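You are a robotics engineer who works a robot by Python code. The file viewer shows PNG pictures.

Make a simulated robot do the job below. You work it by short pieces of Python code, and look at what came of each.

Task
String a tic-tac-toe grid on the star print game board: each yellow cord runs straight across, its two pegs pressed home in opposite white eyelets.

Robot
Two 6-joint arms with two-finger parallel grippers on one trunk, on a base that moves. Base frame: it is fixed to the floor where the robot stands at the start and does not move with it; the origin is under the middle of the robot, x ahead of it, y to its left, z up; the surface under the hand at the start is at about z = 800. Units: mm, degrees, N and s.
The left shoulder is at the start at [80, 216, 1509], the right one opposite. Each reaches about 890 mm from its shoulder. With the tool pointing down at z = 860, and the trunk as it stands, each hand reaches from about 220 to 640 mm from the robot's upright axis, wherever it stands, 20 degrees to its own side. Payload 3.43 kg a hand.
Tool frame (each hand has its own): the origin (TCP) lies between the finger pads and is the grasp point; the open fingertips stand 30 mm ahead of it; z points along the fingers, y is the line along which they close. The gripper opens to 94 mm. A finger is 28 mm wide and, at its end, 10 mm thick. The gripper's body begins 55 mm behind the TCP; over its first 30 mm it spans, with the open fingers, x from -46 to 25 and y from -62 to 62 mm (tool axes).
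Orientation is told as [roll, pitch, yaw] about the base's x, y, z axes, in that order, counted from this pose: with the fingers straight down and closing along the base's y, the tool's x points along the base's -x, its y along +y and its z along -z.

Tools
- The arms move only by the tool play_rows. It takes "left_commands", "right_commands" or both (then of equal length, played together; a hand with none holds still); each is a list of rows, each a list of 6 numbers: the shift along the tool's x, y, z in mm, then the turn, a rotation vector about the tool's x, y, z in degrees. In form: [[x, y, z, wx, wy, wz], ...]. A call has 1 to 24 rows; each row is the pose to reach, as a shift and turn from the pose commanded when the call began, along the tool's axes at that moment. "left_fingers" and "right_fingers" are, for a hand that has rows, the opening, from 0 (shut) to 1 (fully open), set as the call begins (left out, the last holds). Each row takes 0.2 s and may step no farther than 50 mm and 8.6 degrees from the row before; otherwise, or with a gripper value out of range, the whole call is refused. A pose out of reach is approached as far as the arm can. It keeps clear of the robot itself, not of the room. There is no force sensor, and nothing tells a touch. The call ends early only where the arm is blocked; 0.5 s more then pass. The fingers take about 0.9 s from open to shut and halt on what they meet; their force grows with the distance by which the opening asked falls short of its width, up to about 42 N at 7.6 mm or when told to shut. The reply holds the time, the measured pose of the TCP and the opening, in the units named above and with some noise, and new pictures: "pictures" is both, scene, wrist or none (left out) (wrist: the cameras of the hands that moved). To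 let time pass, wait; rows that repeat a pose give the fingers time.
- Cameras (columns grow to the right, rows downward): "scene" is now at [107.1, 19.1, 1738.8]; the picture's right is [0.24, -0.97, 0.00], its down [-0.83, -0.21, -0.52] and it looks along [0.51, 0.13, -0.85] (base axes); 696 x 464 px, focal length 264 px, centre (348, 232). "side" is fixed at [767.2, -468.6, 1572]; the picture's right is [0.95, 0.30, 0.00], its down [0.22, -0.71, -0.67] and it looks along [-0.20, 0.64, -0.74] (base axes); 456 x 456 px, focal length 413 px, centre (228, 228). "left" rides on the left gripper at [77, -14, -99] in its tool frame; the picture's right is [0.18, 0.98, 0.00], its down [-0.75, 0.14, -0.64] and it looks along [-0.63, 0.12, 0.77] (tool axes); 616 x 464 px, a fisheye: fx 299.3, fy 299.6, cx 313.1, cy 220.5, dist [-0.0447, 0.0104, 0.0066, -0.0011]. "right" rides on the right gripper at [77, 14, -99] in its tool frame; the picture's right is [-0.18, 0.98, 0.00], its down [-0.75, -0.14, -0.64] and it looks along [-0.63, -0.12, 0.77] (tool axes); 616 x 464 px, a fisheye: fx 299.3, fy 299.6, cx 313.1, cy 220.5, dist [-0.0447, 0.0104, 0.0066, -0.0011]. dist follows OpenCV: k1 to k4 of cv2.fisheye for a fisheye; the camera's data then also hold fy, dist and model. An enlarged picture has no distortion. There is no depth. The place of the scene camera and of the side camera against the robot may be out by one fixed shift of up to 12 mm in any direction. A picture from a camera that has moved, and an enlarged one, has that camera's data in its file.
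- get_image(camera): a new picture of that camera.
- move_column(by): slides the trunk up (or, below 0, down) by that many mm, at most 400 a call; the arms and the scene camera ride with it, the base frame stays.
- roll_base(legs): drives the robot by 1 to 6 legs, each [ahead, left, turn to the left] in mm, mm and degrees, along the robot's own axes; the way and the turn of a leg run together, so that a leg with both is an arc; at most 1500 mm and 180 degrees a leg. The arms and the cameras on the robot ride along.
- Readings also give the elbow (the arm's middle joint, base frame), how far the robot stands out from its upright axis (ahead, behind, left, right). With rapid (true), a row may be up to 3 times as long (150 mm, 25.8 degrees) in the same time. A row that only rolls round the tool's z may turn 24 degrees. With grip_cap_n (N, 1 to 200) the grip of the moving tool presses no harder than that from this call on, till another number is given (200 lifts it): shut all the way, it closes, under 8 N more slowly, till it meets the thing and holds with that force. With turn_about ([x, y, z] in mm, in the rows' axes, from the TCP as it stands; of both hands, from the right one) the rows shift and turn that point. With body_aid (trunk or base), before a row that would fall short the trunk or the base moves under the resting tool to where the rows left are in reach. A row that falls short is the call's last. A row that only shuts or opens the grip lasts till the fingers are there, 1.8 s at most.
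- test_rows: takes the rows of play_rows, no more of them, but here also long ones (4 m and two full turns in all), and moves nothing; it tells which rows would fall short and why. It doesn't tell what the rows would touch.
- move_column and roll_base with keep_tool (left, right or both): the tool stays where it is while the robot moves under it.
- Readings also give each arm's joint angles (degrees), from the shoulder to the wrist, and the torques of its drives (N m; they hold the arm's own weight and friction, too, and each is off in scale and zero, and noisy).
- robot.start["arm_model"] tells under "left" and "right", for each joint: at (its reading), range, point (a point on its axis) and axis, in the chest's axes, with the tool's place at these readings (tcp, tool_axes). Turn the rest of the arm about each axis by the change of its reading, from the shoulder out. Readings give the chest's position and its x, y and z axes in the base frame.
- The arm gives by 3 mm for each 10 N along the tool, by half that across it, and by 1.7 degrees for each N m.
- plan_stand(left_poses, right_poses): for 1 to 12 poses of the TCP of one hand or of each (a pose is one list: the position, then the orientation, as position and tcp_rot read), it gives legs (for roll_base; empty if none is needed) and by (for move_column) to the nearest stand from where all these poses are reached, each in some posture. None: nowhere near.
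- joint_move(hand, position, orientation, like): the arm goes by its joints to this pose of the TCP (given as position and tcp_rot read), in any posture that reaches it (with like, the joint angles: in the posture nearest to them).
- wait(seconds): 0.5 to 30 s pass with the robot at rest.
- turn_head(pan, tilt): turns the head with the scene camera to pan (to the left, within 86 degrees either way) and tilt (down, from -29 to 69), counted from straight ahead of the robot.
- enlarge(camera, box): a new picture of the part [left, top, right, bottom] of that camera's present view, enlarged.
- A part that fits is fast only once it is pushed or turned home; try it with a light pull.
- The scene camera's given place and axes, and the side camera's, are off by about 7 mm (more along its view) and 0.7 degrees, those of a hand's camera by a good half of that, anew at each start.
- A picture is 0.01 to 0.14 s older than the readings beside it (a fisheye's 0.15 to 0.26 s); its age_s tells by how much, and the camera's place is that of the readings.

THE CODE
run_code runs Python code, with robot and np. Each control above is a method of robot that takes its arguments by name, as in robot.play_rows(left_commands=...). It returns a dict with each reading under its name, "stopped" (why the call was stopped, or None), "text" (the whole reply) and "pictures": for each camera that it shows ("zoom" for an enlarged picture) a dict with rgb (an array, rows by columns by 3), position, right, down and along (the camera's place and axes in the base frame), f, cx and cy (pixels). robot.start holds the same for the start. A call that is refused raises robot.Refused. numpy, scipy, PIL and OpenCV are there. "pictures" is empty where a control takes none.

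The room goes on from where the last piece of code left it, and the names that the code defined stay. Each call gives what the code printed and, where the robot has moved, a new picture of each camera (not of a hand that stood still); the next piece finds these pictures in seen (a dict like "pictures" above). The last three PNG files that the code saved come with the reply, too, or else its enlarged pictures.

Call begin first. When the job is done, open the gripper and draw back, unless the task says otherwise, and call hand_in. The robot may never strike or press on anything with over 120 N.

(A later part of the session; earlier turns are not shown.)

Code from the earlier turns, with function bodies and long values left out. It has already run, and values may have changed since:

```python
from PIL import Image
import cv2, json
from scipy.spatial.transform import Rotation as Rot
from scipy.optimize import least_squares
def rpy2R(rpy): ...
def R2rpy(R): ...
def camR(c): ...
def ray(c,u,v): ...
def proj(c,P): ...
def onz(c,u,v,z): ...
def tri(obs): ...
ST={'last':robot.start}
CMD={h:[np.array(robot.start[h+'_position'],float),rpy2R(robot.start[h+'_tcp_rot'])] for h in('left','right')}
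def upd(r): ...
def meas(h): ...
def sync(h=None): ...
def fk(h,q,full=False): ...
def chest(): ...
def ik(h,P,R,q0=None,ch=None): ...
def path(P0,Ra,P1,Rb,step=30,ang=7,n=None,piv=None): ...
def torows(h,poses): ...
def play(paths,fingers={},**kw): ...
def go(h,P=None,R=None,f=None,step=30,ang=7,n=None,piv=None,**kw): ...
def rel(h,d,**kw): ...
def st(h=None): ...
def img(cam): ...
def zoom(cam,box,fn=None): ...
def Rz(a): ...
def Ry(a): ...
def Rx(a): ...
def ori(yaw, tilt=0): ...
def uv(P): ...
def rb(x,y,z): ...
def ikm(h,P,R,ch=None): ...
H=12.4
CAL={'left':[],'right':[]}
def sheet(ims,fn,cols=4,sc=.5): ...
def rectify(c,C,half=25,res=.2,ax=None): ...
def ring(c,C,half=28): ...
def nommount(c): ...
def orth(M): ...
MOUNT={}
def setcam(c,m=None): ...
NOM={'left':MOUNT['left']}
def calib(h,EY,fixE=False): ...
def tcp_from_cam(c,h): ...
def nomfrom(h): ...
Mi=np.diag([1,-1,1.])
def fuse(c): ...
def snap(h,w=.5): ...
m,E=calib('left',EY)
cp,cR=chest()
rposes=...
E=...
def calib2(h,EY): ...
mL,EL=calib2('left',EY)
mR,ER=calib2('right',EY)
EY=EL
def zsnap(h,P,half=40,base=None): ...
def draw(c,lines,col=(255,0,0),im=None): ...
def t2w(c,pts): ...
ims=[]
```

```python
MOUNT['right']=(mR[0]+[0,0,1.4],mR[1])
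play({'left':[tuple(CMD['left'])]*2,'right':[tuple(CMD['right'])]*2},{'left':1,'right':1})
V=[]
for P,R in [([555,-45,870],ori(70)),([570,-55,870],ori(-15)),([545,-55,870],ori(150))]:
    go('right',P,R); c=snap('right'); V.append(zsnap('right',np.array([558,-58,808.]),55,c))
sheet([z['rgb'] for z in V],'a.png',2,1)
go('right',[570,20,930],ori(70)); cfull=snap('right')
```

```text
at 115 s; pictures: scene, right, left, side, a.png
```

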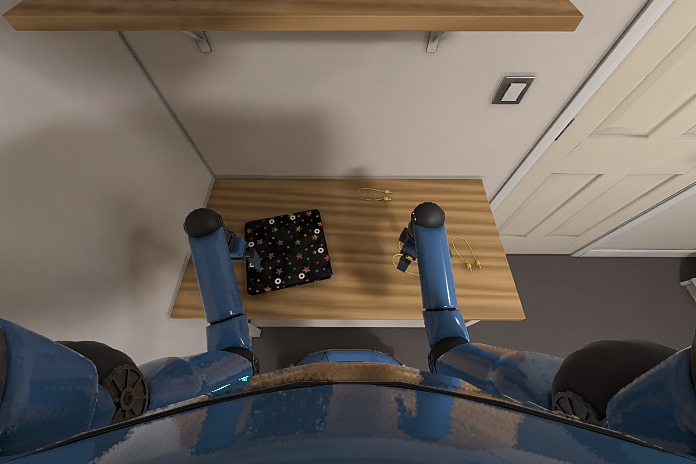

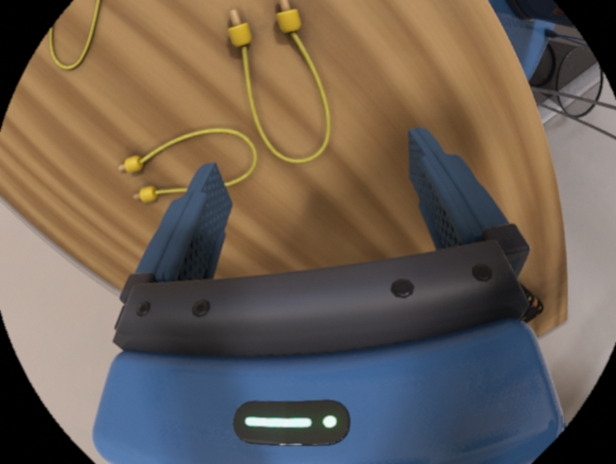

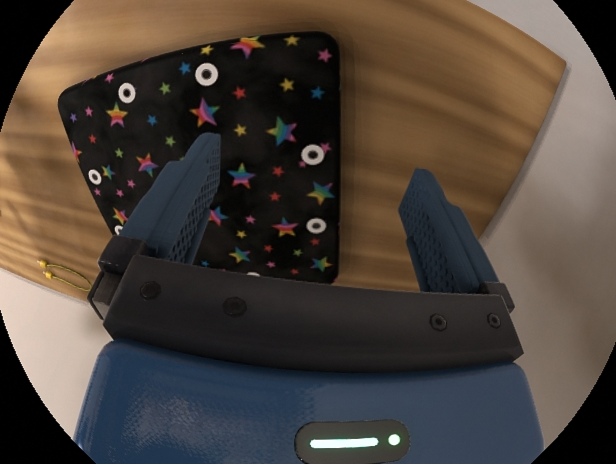

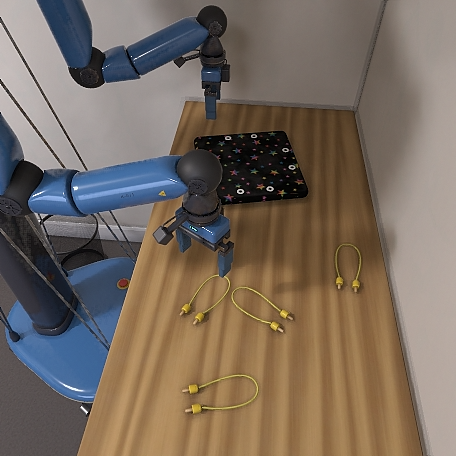

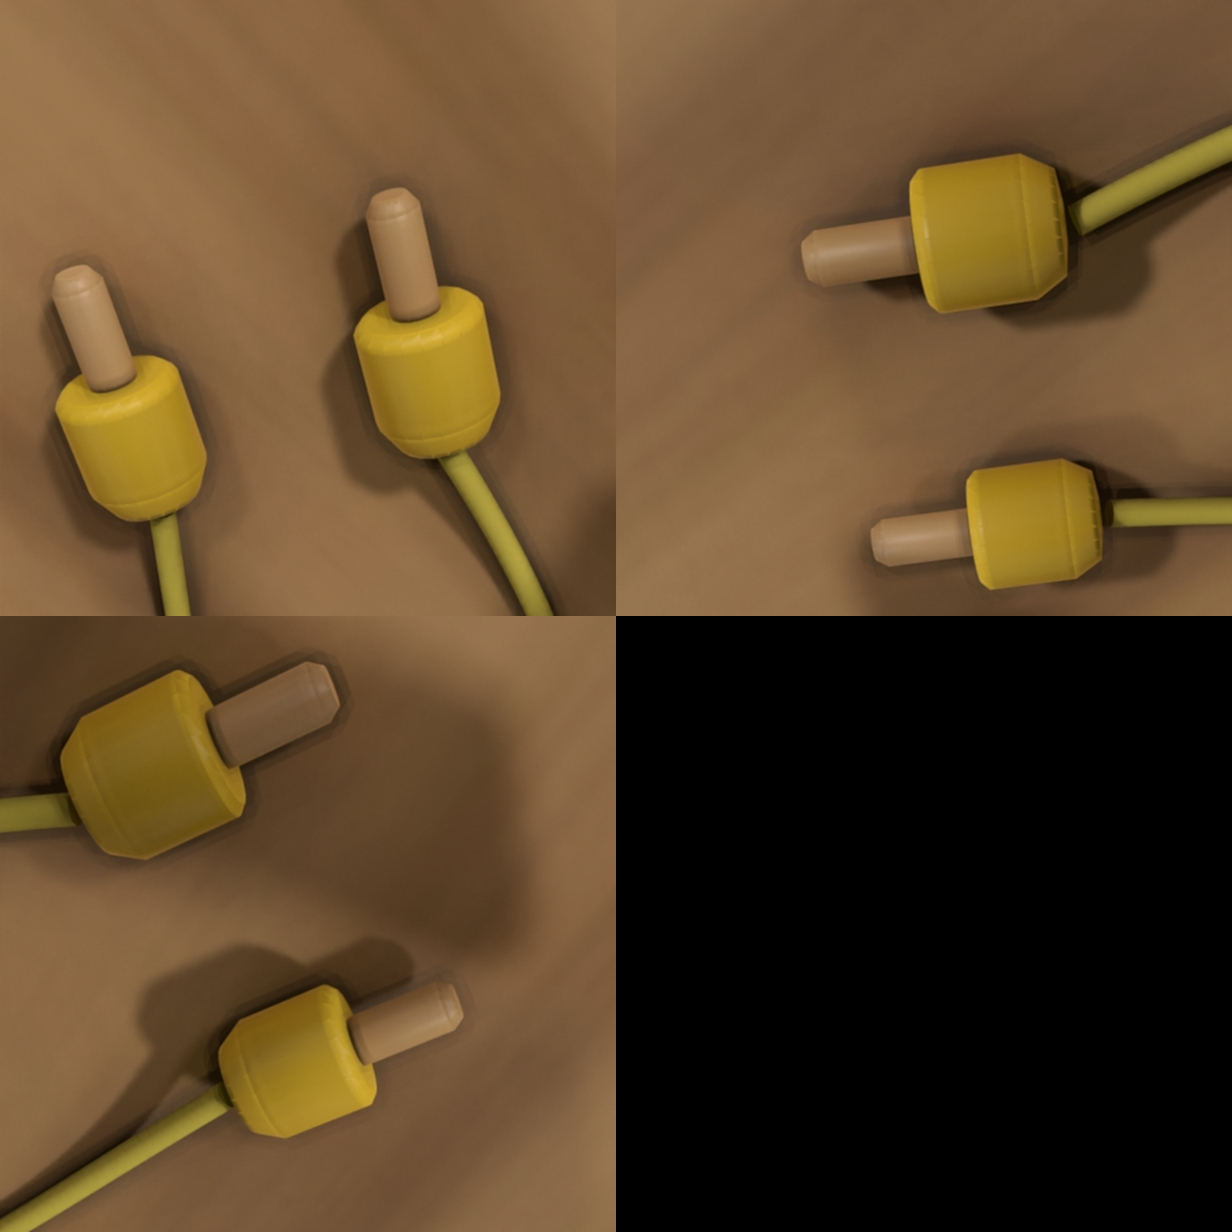

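```python
def ymask(rgb):
    a=cv2.GaussianBlur(rgb,(0,0),1).astype(float); r,g,b=a[...,0],a[...,1],a[...,2]
    return (((g-b)/(g+b+1)>0.38)&(g/(r+1)>0.74)&(g>30)).astype(np.uint8)
SH=dict(r=8.5,L=18.,c0=1.3,c1=4.,r1=5.5,pr=3.3,pl=15.)
def basis(d):
    a=np.cross(d,[0.3,0.5,0.8]); a/=np.linalg.norm(a); return a,np.cross(d,a)
def rings(P,d,prof,n=48):
    a,b=basis(d); t=np.linspace(0,2*np.pi,n,endpoint=False)
    return [P+d*s+r*(np.outer(np.cos(t),a)+np.outer(np.sin(t),b)) for s,r in prof]
# P = centre of the head's underside, d = direction of the pin
def headprof(S): return [(0,S['r']-S['c0']),(-S['c0'],S['r']),(-S['L']+S['c1'],S['r']),(-S['L'],S['r1'])]
def pinprof(S): return [(0,S['pr']),(S['pl']-1.5,S['pr']),(S['pl'],S['pr']-1.2)]
from scipy.spatial import ConvexHull
def hull(c,P,d,prof):
    u=proj(c,np.vstack(rings(P,d,prof))); hh=ConvexHull(u); return u[hh.vertices],hh.equations
def sd(eq,pts): return (pts@eq[:,:2].T+eq[:,2]).max(1)
def headcontour(c,P,d,k=None):
    m=ymask(c['rgb']); cen=P-d*9; dist=np.linalg.norm(cen-c['position']); pxmm=c['f']/dist
    k=int(6*pxmm)|1
    mo=cv2.morphologyEx(m,cv2.MORPH_OPEN,cv2.getStructuringElement(cv2.MORPH_ELLIPSE,(k,k)))
    n,lab,stt,cc=cv2.connectedComponentsWithStats(mo)
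    u=proj(c,cen); j=1+np.argmin(np.linalg.norm(cc[1:]-u,axis=1))
    k2=int(1.2*pxmm)|1
    mm=cv2.dilate((lab==j).astype(np.uint8),cv2.getStructuringElement(cv2.MORPH_ELLIPSE,(k2,k2)))&m
    cs,_=cv2.findContours(mm,cv2.RETR_EXTERNAL,cv2.CHAIN_APPROX_NONE); p=max(cs,key=len)[:,0,:].astype(float)+.5
    return p[::2],cc[j],pxmm
def dirv(az,el): az,el=np.radians([az,el]); return np.array([np.cos(az)*np.cos(el),np.sin(az)*np.cos(el),np.sin(el)])
def pegdraw(c,P,d,im=None,S=None):
    S=S or SH; im=c['rgb'].copy() if im is None else im
    for prof,col in((headprof(S),(255,0,0)),(pinprof(S),(0,0,255))):
        u,_=hull(c,P,d,prof); cv2.polylines(im,[np.round((u-.5)*16).astype(np.int32)],True,col,1,cv2.LINE_AA,4)
    return im
# initial guesses by triangulation
g=[tri([(V[0],130,440),(V[1],1035-616,525),(V[2],152,765-616)]),tri([(V[0],427,372),(V[1],990-616,232),(V[2],297,1062-616)])]
tp=[tri([(V[0],76,274),(V[1],873-616,543),(V[2],336,688-616)]),tri([(V[0],392,195),(V[1],803-616,259),(V[2],459,1003-616)])]
print(g,tp)
x0=[];cont=[]
for (C,_),(T,_) in zip(g,tp):
    d=(T-C)/np.linalg.norm(T-C); print('len',np.linalg.norm(T-C),d); x0+=[*(C+9*d),np.degrees(np.arctan2(d[1],d[0])),0]
    cont.append([headcontour(z,C+9*d,d)[0] for z in V])
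keys=['r','L','c0','c1','r1']
def f(x):
    S=dict(SH); S.update(dict(zip(keys,x[10:15]))); out=[]
    for j in range(2):
        P=x[5*j:5*j+3]; d=dirv(*x[5*j+3:5*j+5])
        for i,z in enumerate(V): out.append(sd(hull(z,P+x[15+3*i:18+3*i],d,headprof(S))[1],cont[j][i])*.3)
    return np.concatenate(out+[x[15:]/.5])
s=least_squares(f,np.r_[x0,[SH[k] for k in keys],np.zeros(9)],loss='cauchy',f_scale=.5,diff_step=None,x_scale=1)
print(s.x); SH.update(dict(zip(keys,s.x[10:15])))
ims=[]
for i,z in enumerate(V):
    im=None
    for j in range(2): im=pegdraw(z,s.x[5*j:5*j+3]+s.x[15+3*i:18+3*i],dirv(*s.x[5*j+3:5*j+5]),im)
    ims.append(im)
ims.append(np.dstack([ymask(V[2]['rgb'])*255]*3))
sheet(ims,'a.png',2,1)
cc=setcam(cfull); pts=[(245,47),(247,75),(251,100),(257,122),(267,143),(280,157),(297,161),(313,157),(324,146),(328,125),(326,100),(318,76),(306,53),(293,33)]
Pw=np.array([onz(cc,*p,z) for p,z in zip(pts,[809,806,804]+[803]*8+[804,806,809])]); print(np.linalg.norm(np.diff(Pw,axis=0),axis=1).sum())
```

```text
[(array([584.17, -58.33, 807.86]), [0.17938225491616563, 0.5394088461137726, 0.37235776648102775]), (array([549.67, -47.47, 807.65]), [0.22086538358129457, 0.5365434907474361, 0.34789559315318985])] [(array([577.1 , -77.6 , 808.61]), [0.40054109218686346, 0.6265928303599848, 0.5996817552851811]), (array([543.04, -66.96, 808.76]), [0.22876932101491212, 0.4789851609223165, 0.31582290008790176])]
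len 20.535156206055902 [-0.34 -0.94  0.04]
len 20.61726337913257 [-0.32 -0.95  0.05]
[ 581.13  -63.77  806.89 -106.82   -3.72  546.88  -53.15  807.82 -106.25   -1.25    6.75   14.16   -0.42    3.29    4.56   -0.06   -0.84    2.6     0.09
    0.03    3.65   -0.02    0.04   -0.04]
245.09535194147696
at 115 s; pictures: a.png
```

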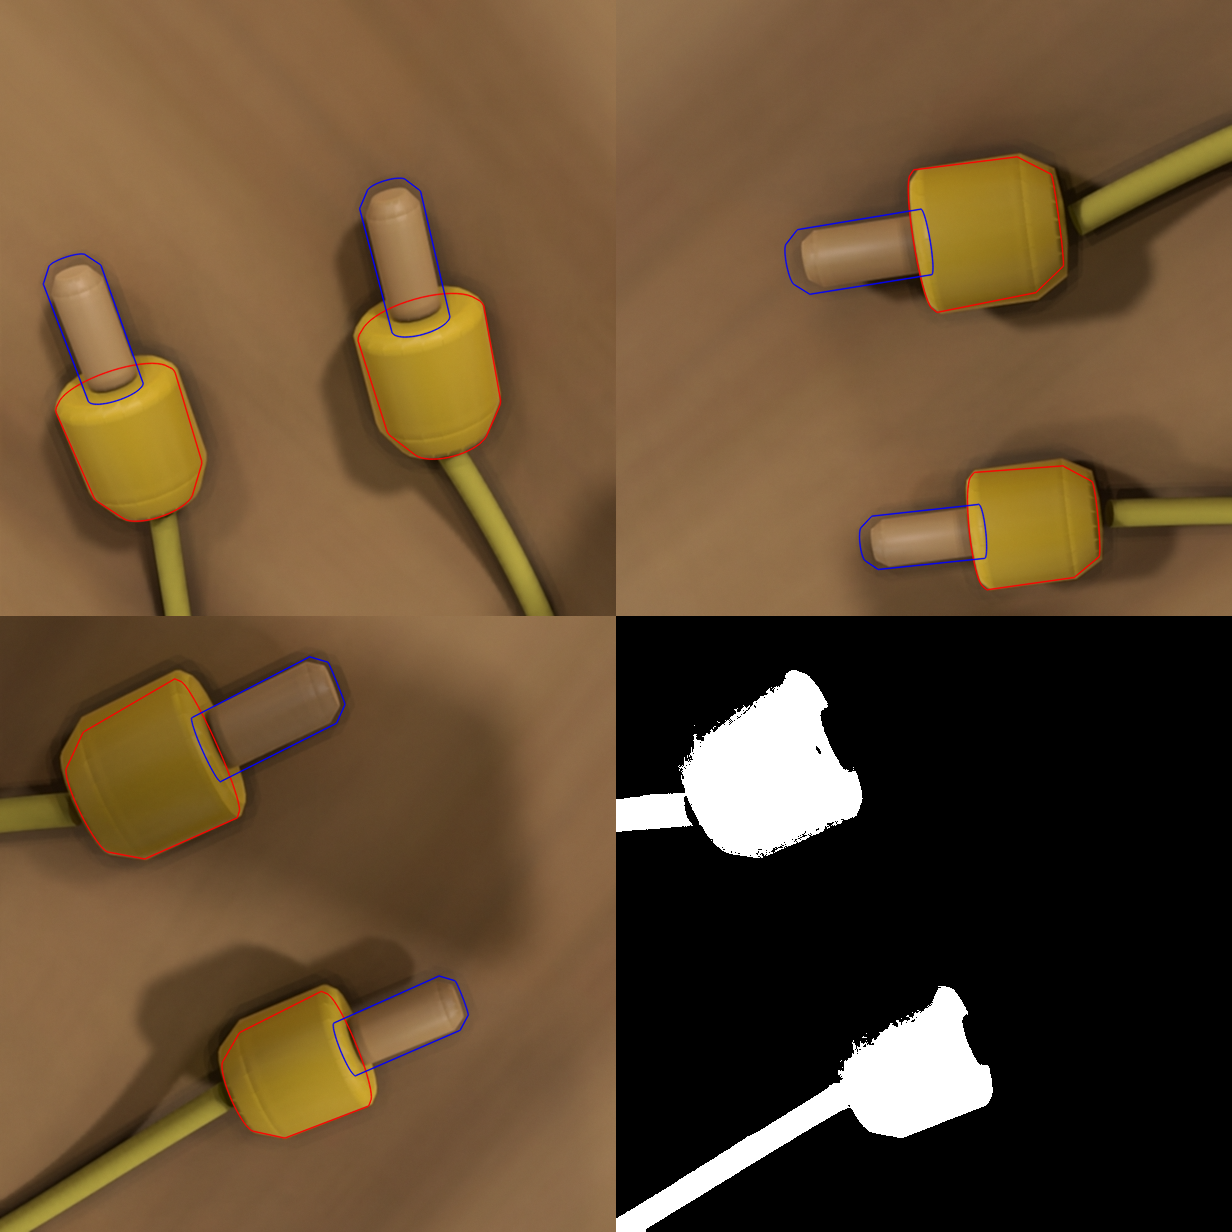

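```python
def hsv(rgb):
    a=cv2.GaussianBlur(rgb.astype(np.float32)/255,(0,0),.8); return a,cv2.cvtColor(a,cv2.COLOR_RGB2HSV)
def ymask(rgb):
    a,H_=hsv(rgb); return ((H_[...,0]>37)&(H_[...,0]<75)&(H_[...,1]>.5)&(H_[...,2]>.15)).astype(np.uint8)
def samples(u,step=4):
    pts=[];ns=[]; cen=u.mean(0); v=np.vstack([u,u[:1]]); L=np.r_[0,np.cumsum(np.linalg.norm(np.diff(v,axis=0),axis=1))]
    t=np.arange(0,L[-1],step); j=np.searchsorted(L,t,side='right')-1
    e=(v[j+1]-v[j]); e/=np.linalg.norm(e,axis=1)[:,None]+1e-12; p=v[j]+e*(t-L[j])[:,None]
    n=np.c_[e[:,1],-e[:,0]]; n*=np.sign(((p-cen)*n).sum(1))[:,None]; return p,n
def edges(z,P,d,S,w,pinw=None):
    if '_a' not in z: z['_a'],z['_h']=hsv(z['rgb'])
    a,Hs=z['_a'],z['_h']; uh,eh=hull(z,P,d,headprof(S)); up,ep=hull(z,P,d,pinprof(S)); out=[]
    pinfront=np.dot(d,z['position']-P)>0
    for kind,u,eo in (('h',uh,ep),('p',up,eh)):
        p,n=samples(u); ok=sd(eo,p)>4
        p,n=p[ok],n[ok]
        if len(p)==0: out.append(np.zeros((0,2))); continue
        ww=w if kind=='h' else (pinw or w)
        t=np.arange(-ww-5,ww+5.01,.5); X=(p[:,0,None]+n[:,0,None]*t-.5).astype(np.float32); Y=(p[:,1,None]+n[:,1,None]*t-.5).astype(np.float32)
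        pr=cv2.remap(a,X,Y,cv2.INTER_LINEAR); ph=cv2.remap(Hs,X,Y,cv2.INTER_NEAREST)
        gr=np.zeros(X.shape); gr[:,2:-2]=np.linalg.norm(pr[:,4:]-pr[:,:-4],axis=2)
        yel=(ph[...,0]>37)&(ph[...,0]<75)&(ph[...,1]>.45)&(ph[...,2]>.12)
        tan=(ph[...,0]>15)&(ph[...,0]<37)&(ph[...,1]>.2)&(ph[...,1]<.65)&(ph[...,2]>.2)
        if kind=='h': good=np.roll(yel,7,1)&~np.roll(yel,-7,1)
        else:
            gr[:,2:-2]=np.maximum(0,(pr[:,:-4,0]-pr[:,4:,0]))*1.7
            good=np.roll(tan,7,1)
        gr*=good; gr[:,:10]=0; gr[:,-10:]=0
        gr*=np.exp(-(t/(2*ww))**2)
        j=gr.argmax(1); ok=(gr.max(1)>(.04 if kind=='h' else .04))&(p[:,0]>6)&(p[:,1]>6)&(p[:,0]<a.shape[1]-6)&(p[:,1]<a.shape[0]-6)
        out.append((p+n*t[j][:,None])[ok])
    return out
def fitpeg(zs,P,d,shape=False,prior=None,ws=(14,8,4,3),verbose=False):
    P=np.array(P,float); d=np.array(d,float)/np.linalg.norm(d); S=dict(SH); keys=['r','L','c0','c1','r1','pr','pl'] if shape else []
    off=np.zeros((len(zs),3))
    for w in ws:
        E=[edges(z,P+o,d,S,w) for z,o in zip(zs,off)]; a,b=basis(d)
        def un(x):
            dd=d+a*x[3]*.05+b*x[4]*.05; dd/=np.linalg.norm(dd); S2=dict(S); S2.update({k:S[k]+v for k,v in zip(keys,x[5:])})
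            return P+x[:3],dd,S2,(x[5+len(keys):].reshape(-1,3) if len(zs)>1 else off)
        def f(x):
            PP,dd,S2,o=un(x); r=[]
            for z,e,oo in zip(zs,E,o):
                for pts,prof in zip(e,(headprof(S2),pinprof(S2))):
                    if len(pts): r.append(sd(hull(z,PP+oo,dd,prof)[1],pts)*.5)
            return np.concatenate(r),np.r_[o.ravel()/.4,prior(PP,dd) if prior else []]
        def ff(x):
            r,p=f(x); k=max(.4,w/10); return np.r_[np.sign(r)*k*np.sqrt(np.log1p((r/k)**2)),p]
        s=least_squares(ff,np.r_[np.zeros(5+len(keys)),off.ravel() if len(zs)>1 else []],max_nfev=25,diff_step=None)
        P,d,S,off=un(s.x)
    r=f(s.x)[0]*2
    info=dict(n=[(len(e[0]),len(e[1])) for e in E],inl=round(float(np.mean(np.abs(r)<1.2)),2),S=S,off=off,E=E)
    return P,d,info
def pegvis(z,P,d,info=None,i=0,im=None):
    im=pegdraw(z,P+(info['off'][i] if info else 0),d,im,info['S'] if info else None)
    if info:
        for e in info['E'][i]:
            for p in e: cv2.circle(im,(int(p[0]),int(p[1])),1,(0,255,0),-1)
    return im
SH=dict(r=7.,L=15.,c0=1.,c1=3.3,r1=4.8,pr=2.7,pl=13.)
ims=[None]*3; PB=[]
for (C,_),(T,_) in zip(g,tp):
    d=(T-C); d[2]=0; d/=np.linalg.norm(d)
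    P,d,info=fitpeg(V,C+7.5*d,d,shape=True); print(P,d,info['n'],info['inl'],{k:round(v,2) for k,v in info['S'].items()},info['off']); PB.append((P,d,info['S']))
    ims=[pegvis(z,P,d,info,i,ims[i]) for i,z in enumerate(V)]
sheet(ims,'a.png',2,1)
```

```text
[581.38 -65.33 808.29] [-0.3  -0.95 -0.  ] [(102, 59), (101, 56), (116, 69)] 0.97 {'r': np.float64(7.42), 'L': np.float64(15.47), 'c0': np.float64(1.01), 'c1': np.float64(3.48), 'r1': np.float64(5.37), 'pr': np.float64(2.99), 'pl': np.float64(12.93)} [[-0.25 -0.   -0.37]
 [ 0.48  0.32  0.21]
 [-0.23 -0.32  0.16]]
[547.21 -54.62 808.38] [-0.3  -0.95 -0.  ] [(106, 59), (119, 65), (100, 60)] 0.95 {'r': np.float64(7.42), 'L': np.float64(15.51), 'c0': np.float64(1.02), 'c1': np.float64(3.54), 'r1': np.float64(5.32), 'pr': np.float64(2.96), 'pl': np.float64(12.93)} [[-0.21 -0.06 -0.27]
 [ 0.47  0.34  0.18]
 [-0.26 -0.29  0.09]]
at 115 s; pictures: a.png
```

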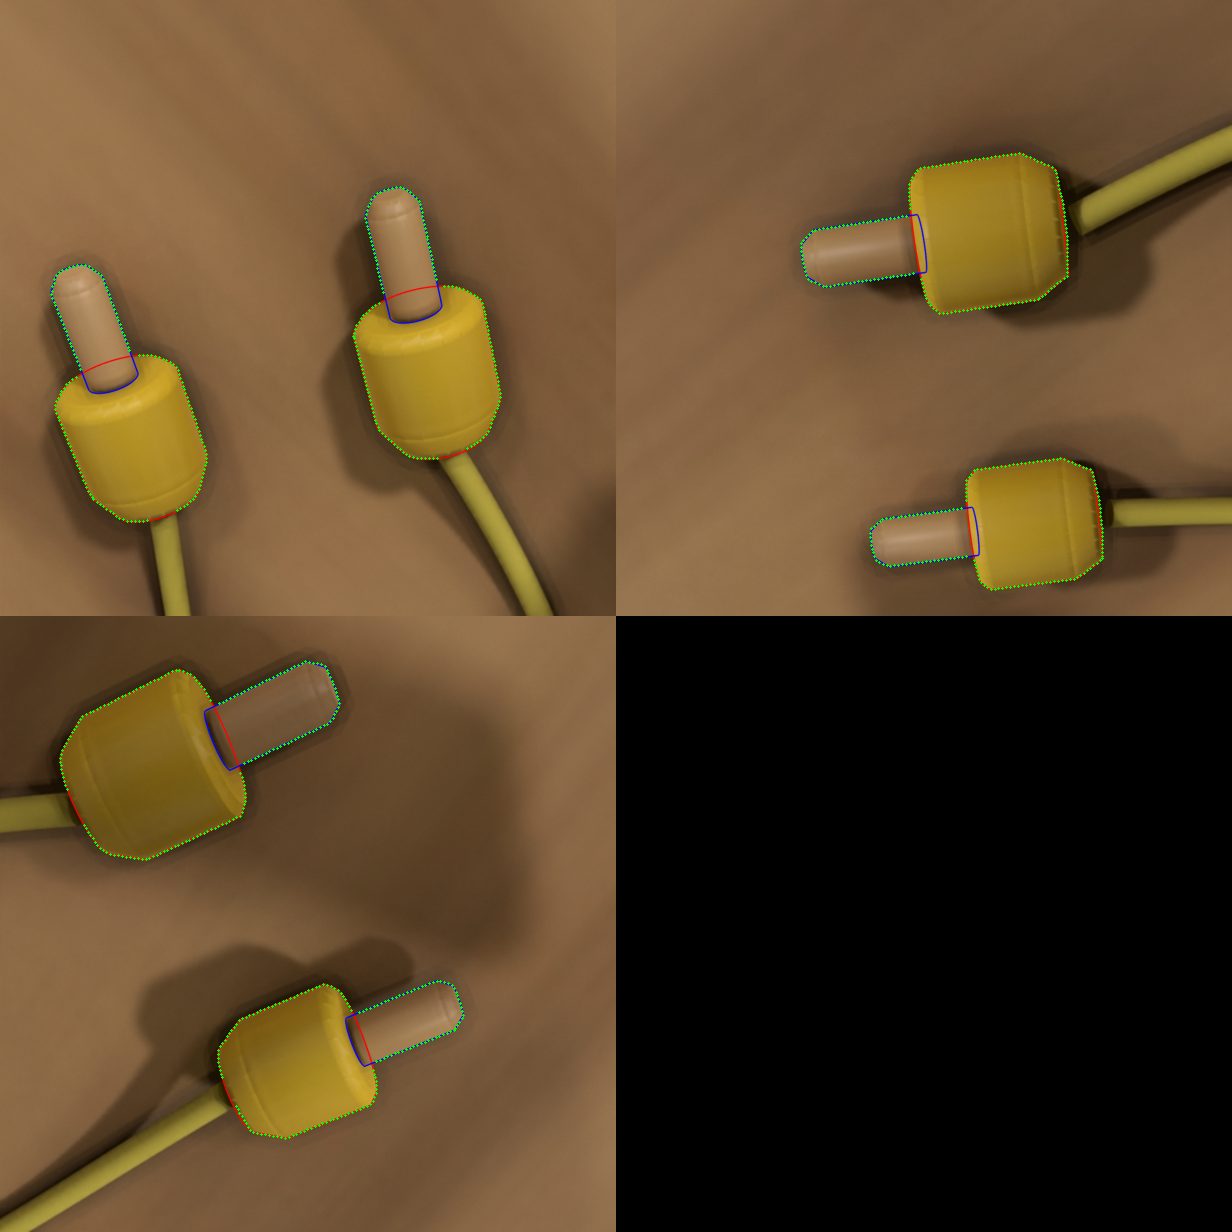

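```python
SH=dict(r=7.43,L=15.5,c0=1.,c1=3.5,r1=5.35,pr=2.98,pl=12.95)
ZT=808.3
def w2t(c,P,d=None):
    p,R=c['tcp']; return R.T@(P-p) if d is None else (R.T@(P-p),R.T@d)
def look(h,P,d,prior=None,half=42,ws=(20,12,6,3),c=None):
    c=c or snap(h); z=zsnap(h,P,half,c); P2,d2,info=fitpeg([z],P,d,prior=prior,ws=ws)
    Pt,dt=w2t(z,P2,d2)
    print(h,'peg world',P2,d2,'tool',Pt,dt,info['n'],info['inl'])
    return dict(z=z,P=P2,d=d2,Pt=Pt,dt=dt,info=info,vis=pegvis(z,P2,d2,info))
def flat(z0): return lambda P,d: [(P[2]-z0)/.7*3,d[2]/.02*3]
def azim(d): return np.degrees(np.arctan2(d[1],d[0]))
def wrap(a,c=0): return (a-c+180)%360-180+c
P,d,_=PB[1]
yaw=wrap(azim(d)+180,60); print(yaw)
G=P+d*15.5; G[2]=ZT+24
go('right',G+[0,0,50],ori(yaw),f=20/94)
go('right',G+[0,0,16],step=15)
o=look('right',P,d,flat(ZT)); Image.fromarray(o['vis']).save('a.png'); st('right')
```

```text
72.52055962065924
right peg world [546.21 -54.36 808.33] [-0.3  -0.95 -0.  ] tool [-13.95   2.1   37.77] [ 1. -0. -0.] [(83, 73)] 0.99
right t 117.6 pos [545.  -68.8 845.1] rpy [ 0.  -0.2 72.7] w 19.2 err [ 2.44  0.6  -3.2 ] [ 0.19 -0.06  0.18] q [10.4, -2.7, 0.0, 93.6, 0.2, -90.8, -70.6]
at 118 s; pictures: scene, right, side, a.png
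```

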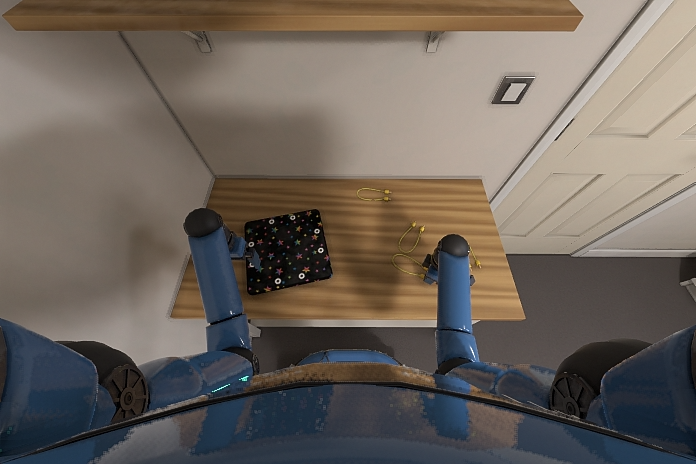

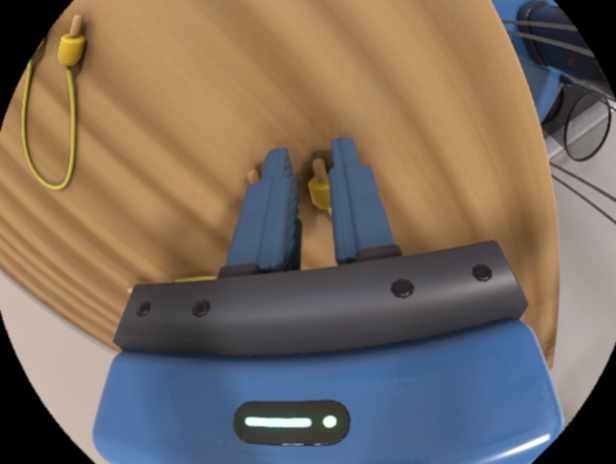

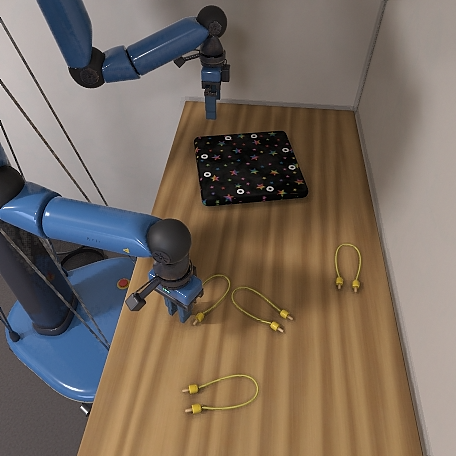

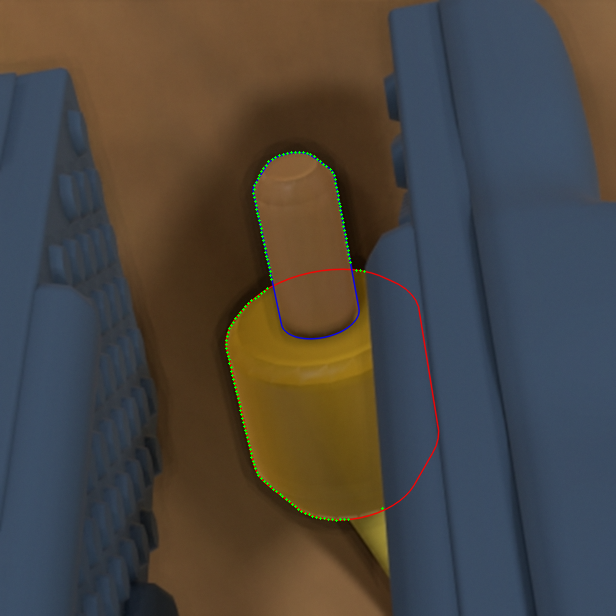

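```python
def tmove(h,dt,**kw): return go(h,CMD[h][0]+CMD[h][1]@np.array(dt,float),**kw)
tgt=np.array([-15.5,0,24.2])
e=o['Pt']-tgt
tmove('right',[e[0],e[1],e[2]-4],step=6)
o=look('right',o['P'],o['d'],flat(ZT),ws=(12,6,3))
e=o['Pt']-tgt
tmove('right',e,step=3)
o=look('right',o['P'],o['d'],flat(ZT),ws=(12,6,3)); Image.fromarray(o['vis']).save('a.png'); st('right')
zoom('side',[150,275,230,355],'b.png');
```

```text
right peg world [547.21 -54.   808.35] [-0.3  -0.95 -0.01] tool [-15.81  -1.23  28.8 ] [ 1. -0.  0.] [(104, 66)] 0.82
right peg world [546.01 -54.74 808.33] [-0.3  -0.96 -0.01] tool [-15.63  -0.07  24.39] [ 1. -0.  0.] [(93, 61)] 0.84
right t 120.1 pos [541.1 -69.3 831.9] rpy [ 0.  -0.2 72.7] w 19.2 err [-0.26  1.02 -2.23] [ 0.19 -0.06  0.18] q [10.6, -2.9, 0.0, 91.4, 0.2, -88.4, -70.8]
at 120 s; pictures: scene, right, side, a.png, b.png
```

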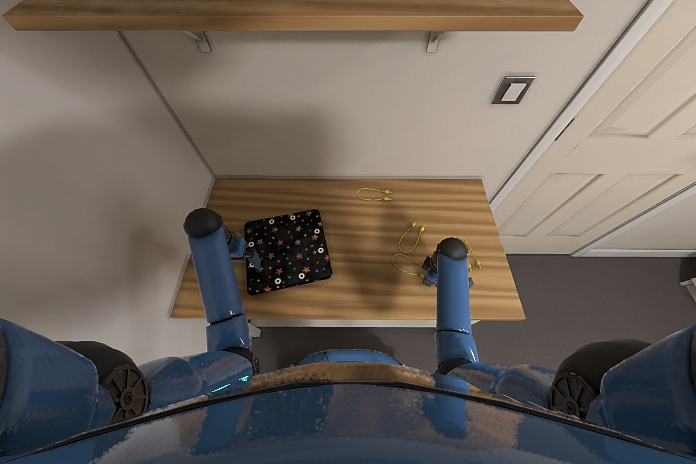

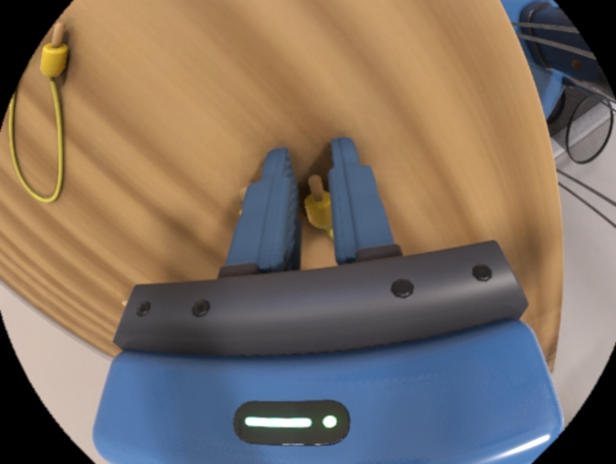

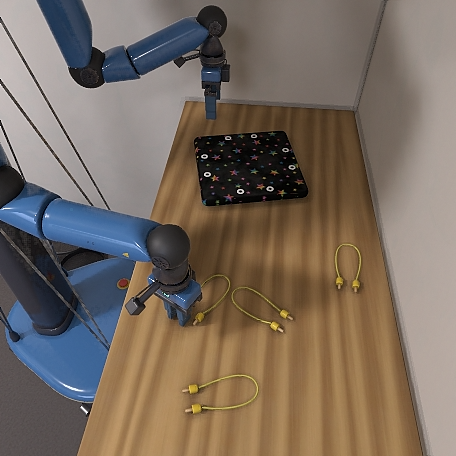

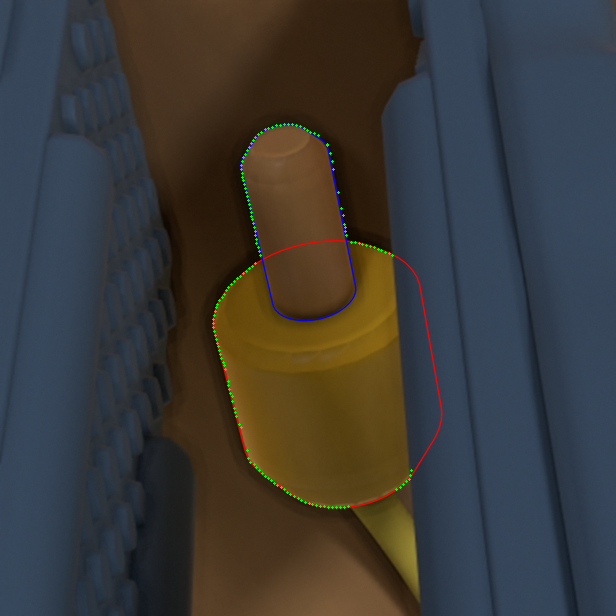

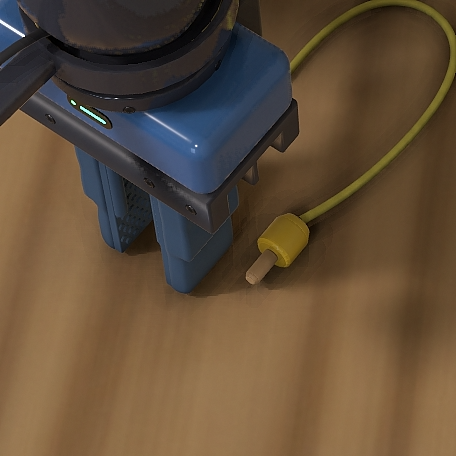

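```python
def grip(h,f,n=3,**kw): return play({h:[tuple(CMD[h])]*n},{h:f},**kw)
grip('right',0,5,grip_cap_n=20); st('right')
rel('right',[0,0,40],step=10); st('right')
c=snap('right'); z=zsnap('right',t2w(c,[-10,0,24]),45,c); Image.fromarray(z['rgb']).save('a.png')
zoom('side',[140,255,240,355],'b.png');
```

```text
right t 122.5 pos [541.2 -69.1 831.5] rpy [ 0.  -0.2 72.7] w 4.8 err [-0.16  1.22 -2.63] [ 0.19 -0.06  0.18] q [10.6, -2.8, 0.0, 91.2, 0.2, -88.4, -70.8]
right t 123.7 pos [541.7 -68.8 872.7] rpy [ 0.1 -0.1 72.6] w 4.8 err [ 0.34  1.52 -1.43] [0.13 0.07 0.08] q [10.6, -3.3, 0.0, 99.0, 0.2, -95.7, -70.8]
at 124 s; pictures: scene, right, side, a.png, b.png
```

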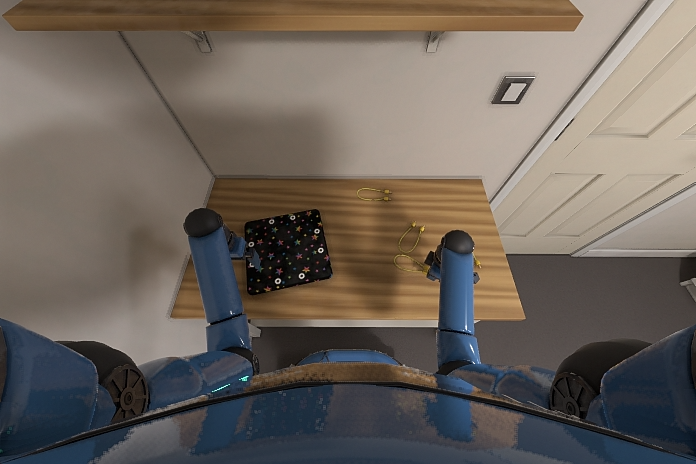

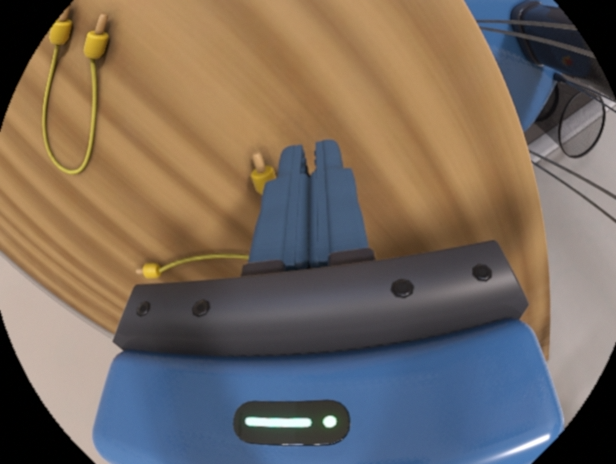

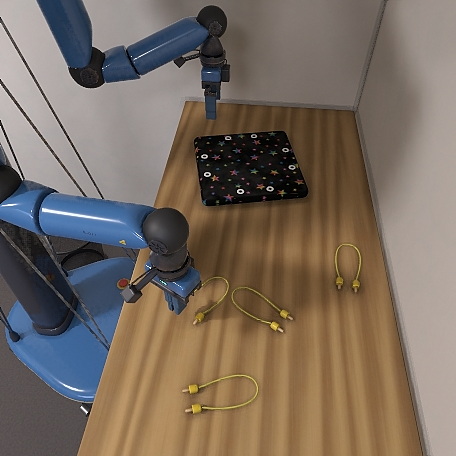

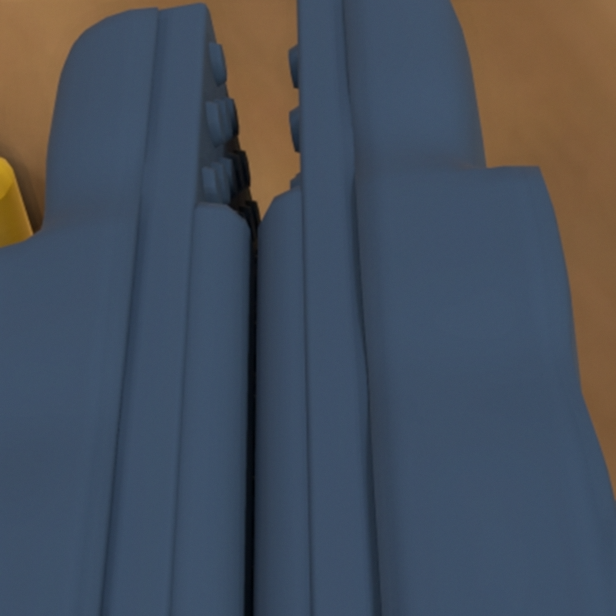

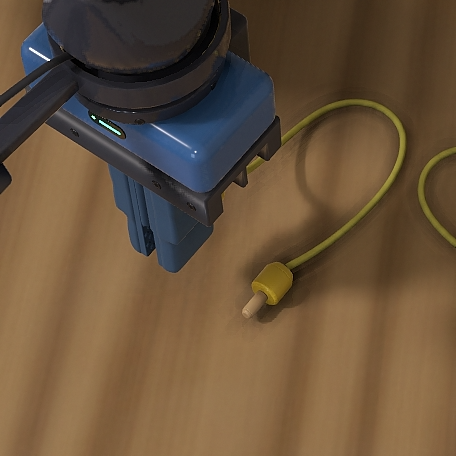

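```python
RR=ori(H+90,45); RL=ori(H-90,45)
print(RR[:,0],RL[:,2])
PR_T=np.array([-15.6,0,24.3])
HO=np.array([535,270,925.])
def right_for(P,R=RR): return P-R@PR_T
def left_for(P,back=0,R=RL): return P-R@np.array([0,0,33.+back])
for h,P,R in [('right',right_for(HO),RR),('left',left_for(HO),RL),('left',left_for(HO,70),RL),('right',[520,340,900],ori(H+90,20))]: print(h,ikm(h,P,R))
go('left',[440,520,980],ori(H-45,10))
go('right',[535,60,890],ori(90))
go('right',[525,310,900],ori(H+90,15),step=22)
go('right',right_for(HO),RR,step=15,ang=5)
go('left',left_for(HO,130),RL)
go('left',left_for(HO,60),RL,f=40/94,step=20)
st()
c=snap('left'); z=zsnap('left',HO,45,c); Image.fromarray(pegdraw(z,HO,RR[:,0])).save('a.png')
```

```text
[ 0.15 -0.69 -0.71] [ 0.15 -0.69 -0.71]
right (array([-14.  ,   8.36,   0.  ,  85.44,  43.74, -82.9 , -77.33]), 1.3936637153652777e-13)
left (array([  1.31,   6.35,   0.  ,  91.02,  45.32, -96.14, -85.68]), 2.6410140562579964e-13)
left (array([   8.41,    7.71,    0.  ,   98.24,   47.04, -107.09,  -84.29]), 2.94413397402829e-13)
right (array([-34.57,  20.83,   0.  ,  70.98,  16.59, -80.55, -56.55]), 2.559942249304231e-12)
left t 135.6 pos [515.1 351.8 979.4] rpy [ -1.3 -41.7 -72. ] w 39.5 err [ -5.78  17.57 -11.36] [2.94 1.78 4.71] q [9.0, 6.1, 0.0, 98.4, 43.1, -104.1, -82.6]
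right t 135.6 pos [542.3 244.1 929.4] rpy [ -0.5 -45.1 102.9] w 4.8 err [ 1.24  1.66 -1.75] [ 0.17 -0.32  0.15] q [-14.1, 8.4, 0.0, 84.7, 43.9, -82.0, -78.0]
at 136 s; pictures: scene, right, left, side, a.png
```

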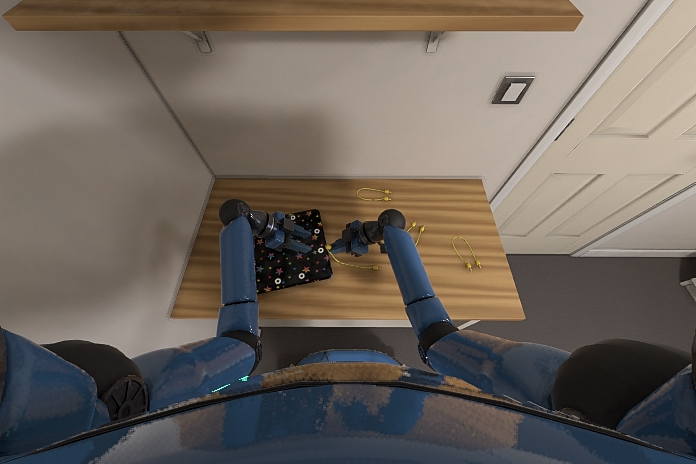

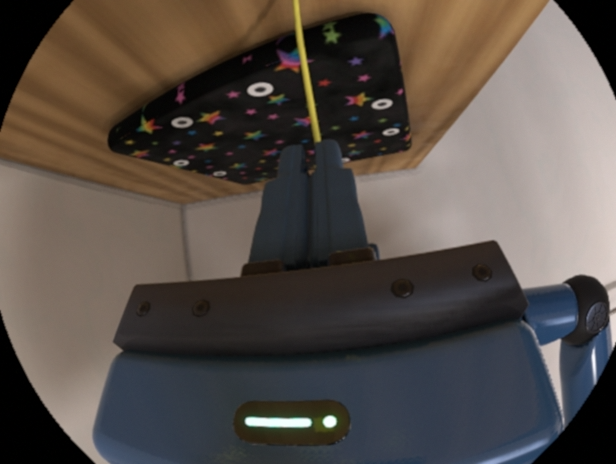

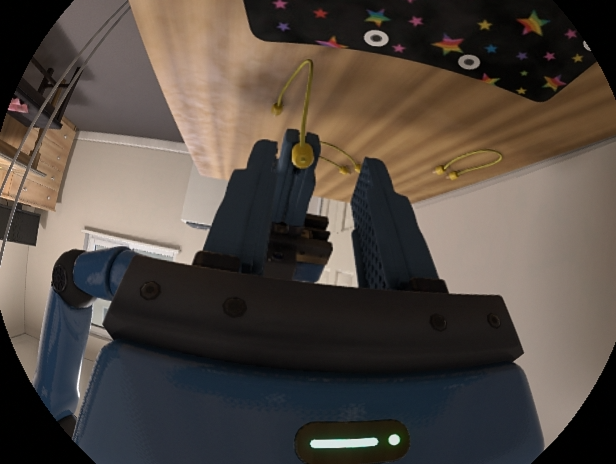

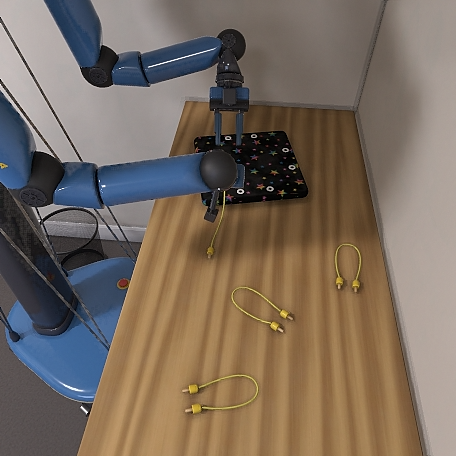

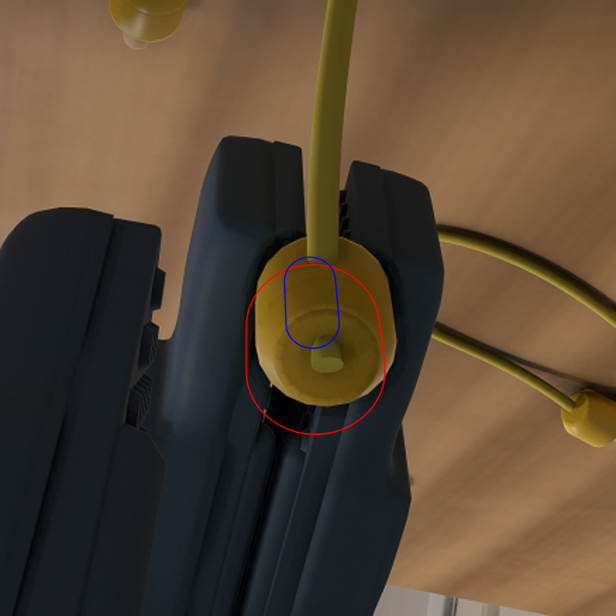

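```python
print(ikm('left',left_for(HO,130),RL))
def play(paths,fingers={},tol=7,**kw):
    n=max(len(v) for v in paths.values())
    paths={h:v+[v[-1]]*(n-len(v)) for h,v in paths.items()}
    for h,v in paths.items():
        q=ST['last'][h+'_joint angles']
        for P,R in v[2::3]+[v[-1]]:
            q,e=ik(h,P,R,q)
            if e>3: raise RuntimeError('out of reach %s %s %s %.1f'%(h,P,q,e))
    for i in range(0,n,20):
        a=dict(kw)
        for h,v in paths.items():
            a[h+'_commands']=torows(h,v[i:i+20])
            if h in fingers and i==0: a[h+'_fingers']=float(fingers[h])
        r=upd(robot.play_rows(**a))
        for h,v in paths.items(): CMD[h]=list(v[i:i+20][-1])
        bad=[h for h in paths if np.linalg.norm(meas(h)[0]-CMD[h][0])>tol]
        if r['stopped'] or bad or 'short' in r['text']:
            print('STOPPED',r['stopped'],bad); print(r['text'])
            for h in paths: sync(h)
            raise RuntimeError('stopped')
    return r
sync('left')
go('left',left_for(HO,35),RL,step=15); st()
def axprior(d0,s=.05): return lambda P,d: list((d-d0)/s*3)
cR_=snap('right'); Pg=t2w(cR_,PR_T); print(Pg)
o=look('left',Pg,RR[:,0],axprior(RR[:,0]),ws=(24,14,6,3)); Image.fromarray(o['vis']).save('a.png')
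zoom('scene',[300,220,370,290],'b.png');
```

```text
(array([  14.29,   10.07,    0.  ,  102.66,   49.62, -115.  ,  -82.79]), 3.1224846339275483)
left t 137.1 pos [527.  318.  974.7] rpy [  0.  -44.8 -77.8] w 39.5 err [2.33 1.04 1.62] [ 0.2   0.04 -0.2 ] q [4.8, 7.1, 0.0, 94.7, 45.9, -101.7, -85.1]
right t 137.1 pos [542.3 244.2 929.4] rpy [ -0.5 -45.1 102.9] w 4.8 err [ 1.24  1.76 -1.75] [ 0.17 -0.32  0.15] q [-14.1, 8.4, 0.0, 84.7, 43.9, -82.0, -78.0]
[536.02 271.45 923.29]
left peg world [535.1  273.99 923.34] [ 0.15 -0.69 -0.7 ] tool [ 3.24 -0.56 68.57] [-0.01  0.    1.  ] [(129, 0)] 0.99
at 138 s; pictures: scene, left, side, a.png, b.png
```

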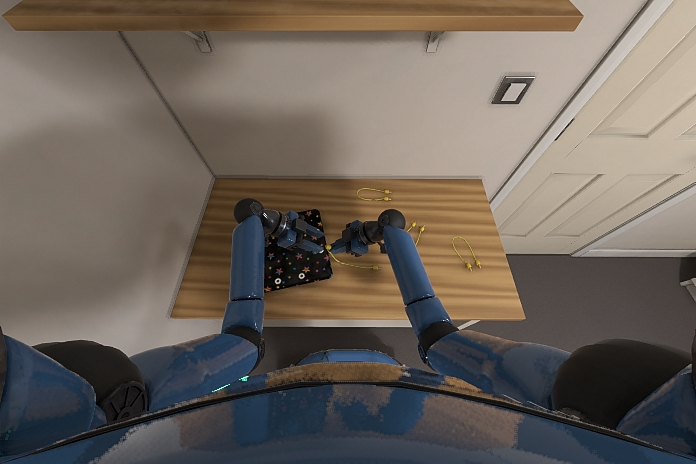

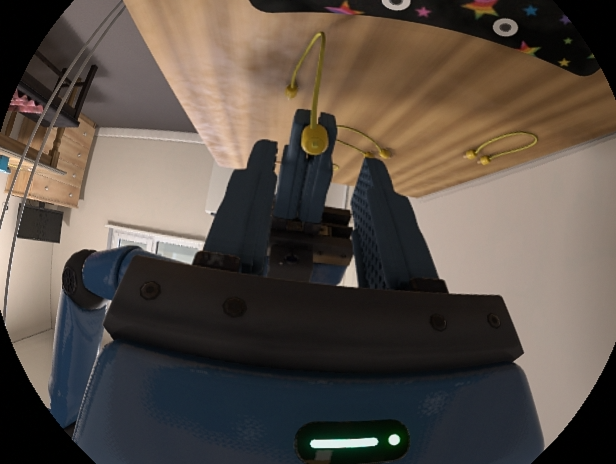

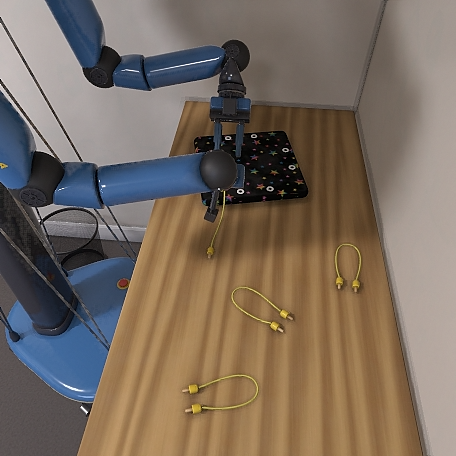

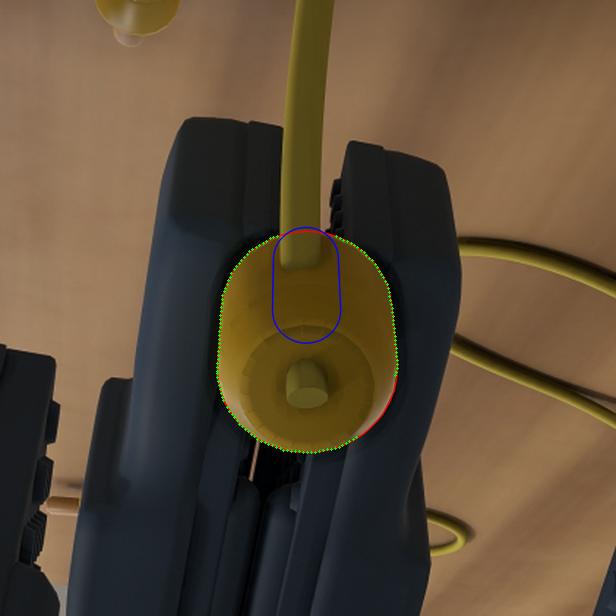

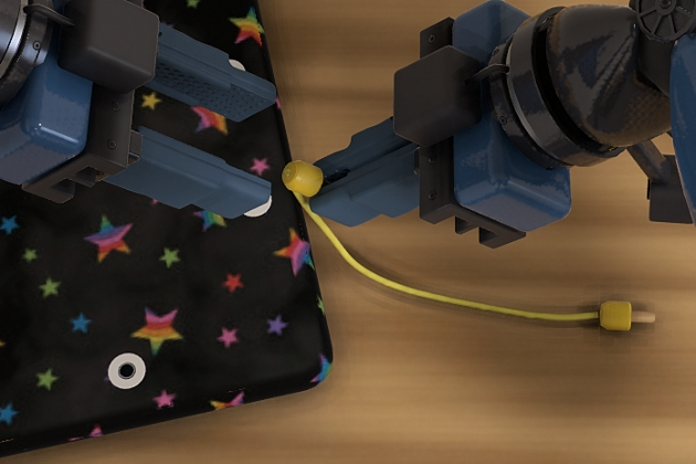

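```python
LT=np.array([0,0,33.])
e=o['Pt']-LT+[-.4,0,1.]
tmove('left',e-[0,0,12],step=10,f=32/94)
o=look('left',o['P'],o['d'],axprior(RR[:,0]),ws=(18,10,6,3))
e=o['Pt']-LT+[-.3,0,.7]
tmove('left',e,step=5)
o=look('left',o['P'],o['d'],axprior(RR[:,0]),ws=(18,10,6,3)); Image.fromarray(o['vis']).save('a.png'); st()
zoom('scene',[312,232,348,262],'b.png');
```

```text
left peg world [535.73 273.02 923.73] [ 0.15 -0.69 -0.71] tool [-0.07  0.15 43.7 ] [-0. -0.  1.] [(127, 2)] 0.91
left peg world [535.72 273.83 923.44] [ 0.15 -0.69 -0.71] tool [ 1.2  -0.39 33.31] [-0. -0.  1.] [(135, 3)] 0.91
left t 140.8 pos [531.6 295.9 948.5] rpy [  0.  -44.8 -77.7] w 31.6 err [2.24 2.16 2.61] [ 0.2   0.04 -0.1 ] q [1.5, 6.7, 0.0, 90.4, 45.1, -96.1, -86.1]
right t 140.8 pos [542.3 244.2 929.4] rpy [ -0.5 -45.1 102.8] w 4.8 err [ 1.24  1.76 -1.75] [ 0.17 -0.32  0.05] q [-14.1, 8.4, 0.0, 84.7, 43.9, -82.0, -78.0]
at 141 s; pictures: scene, left, side, a.png, b.png
```

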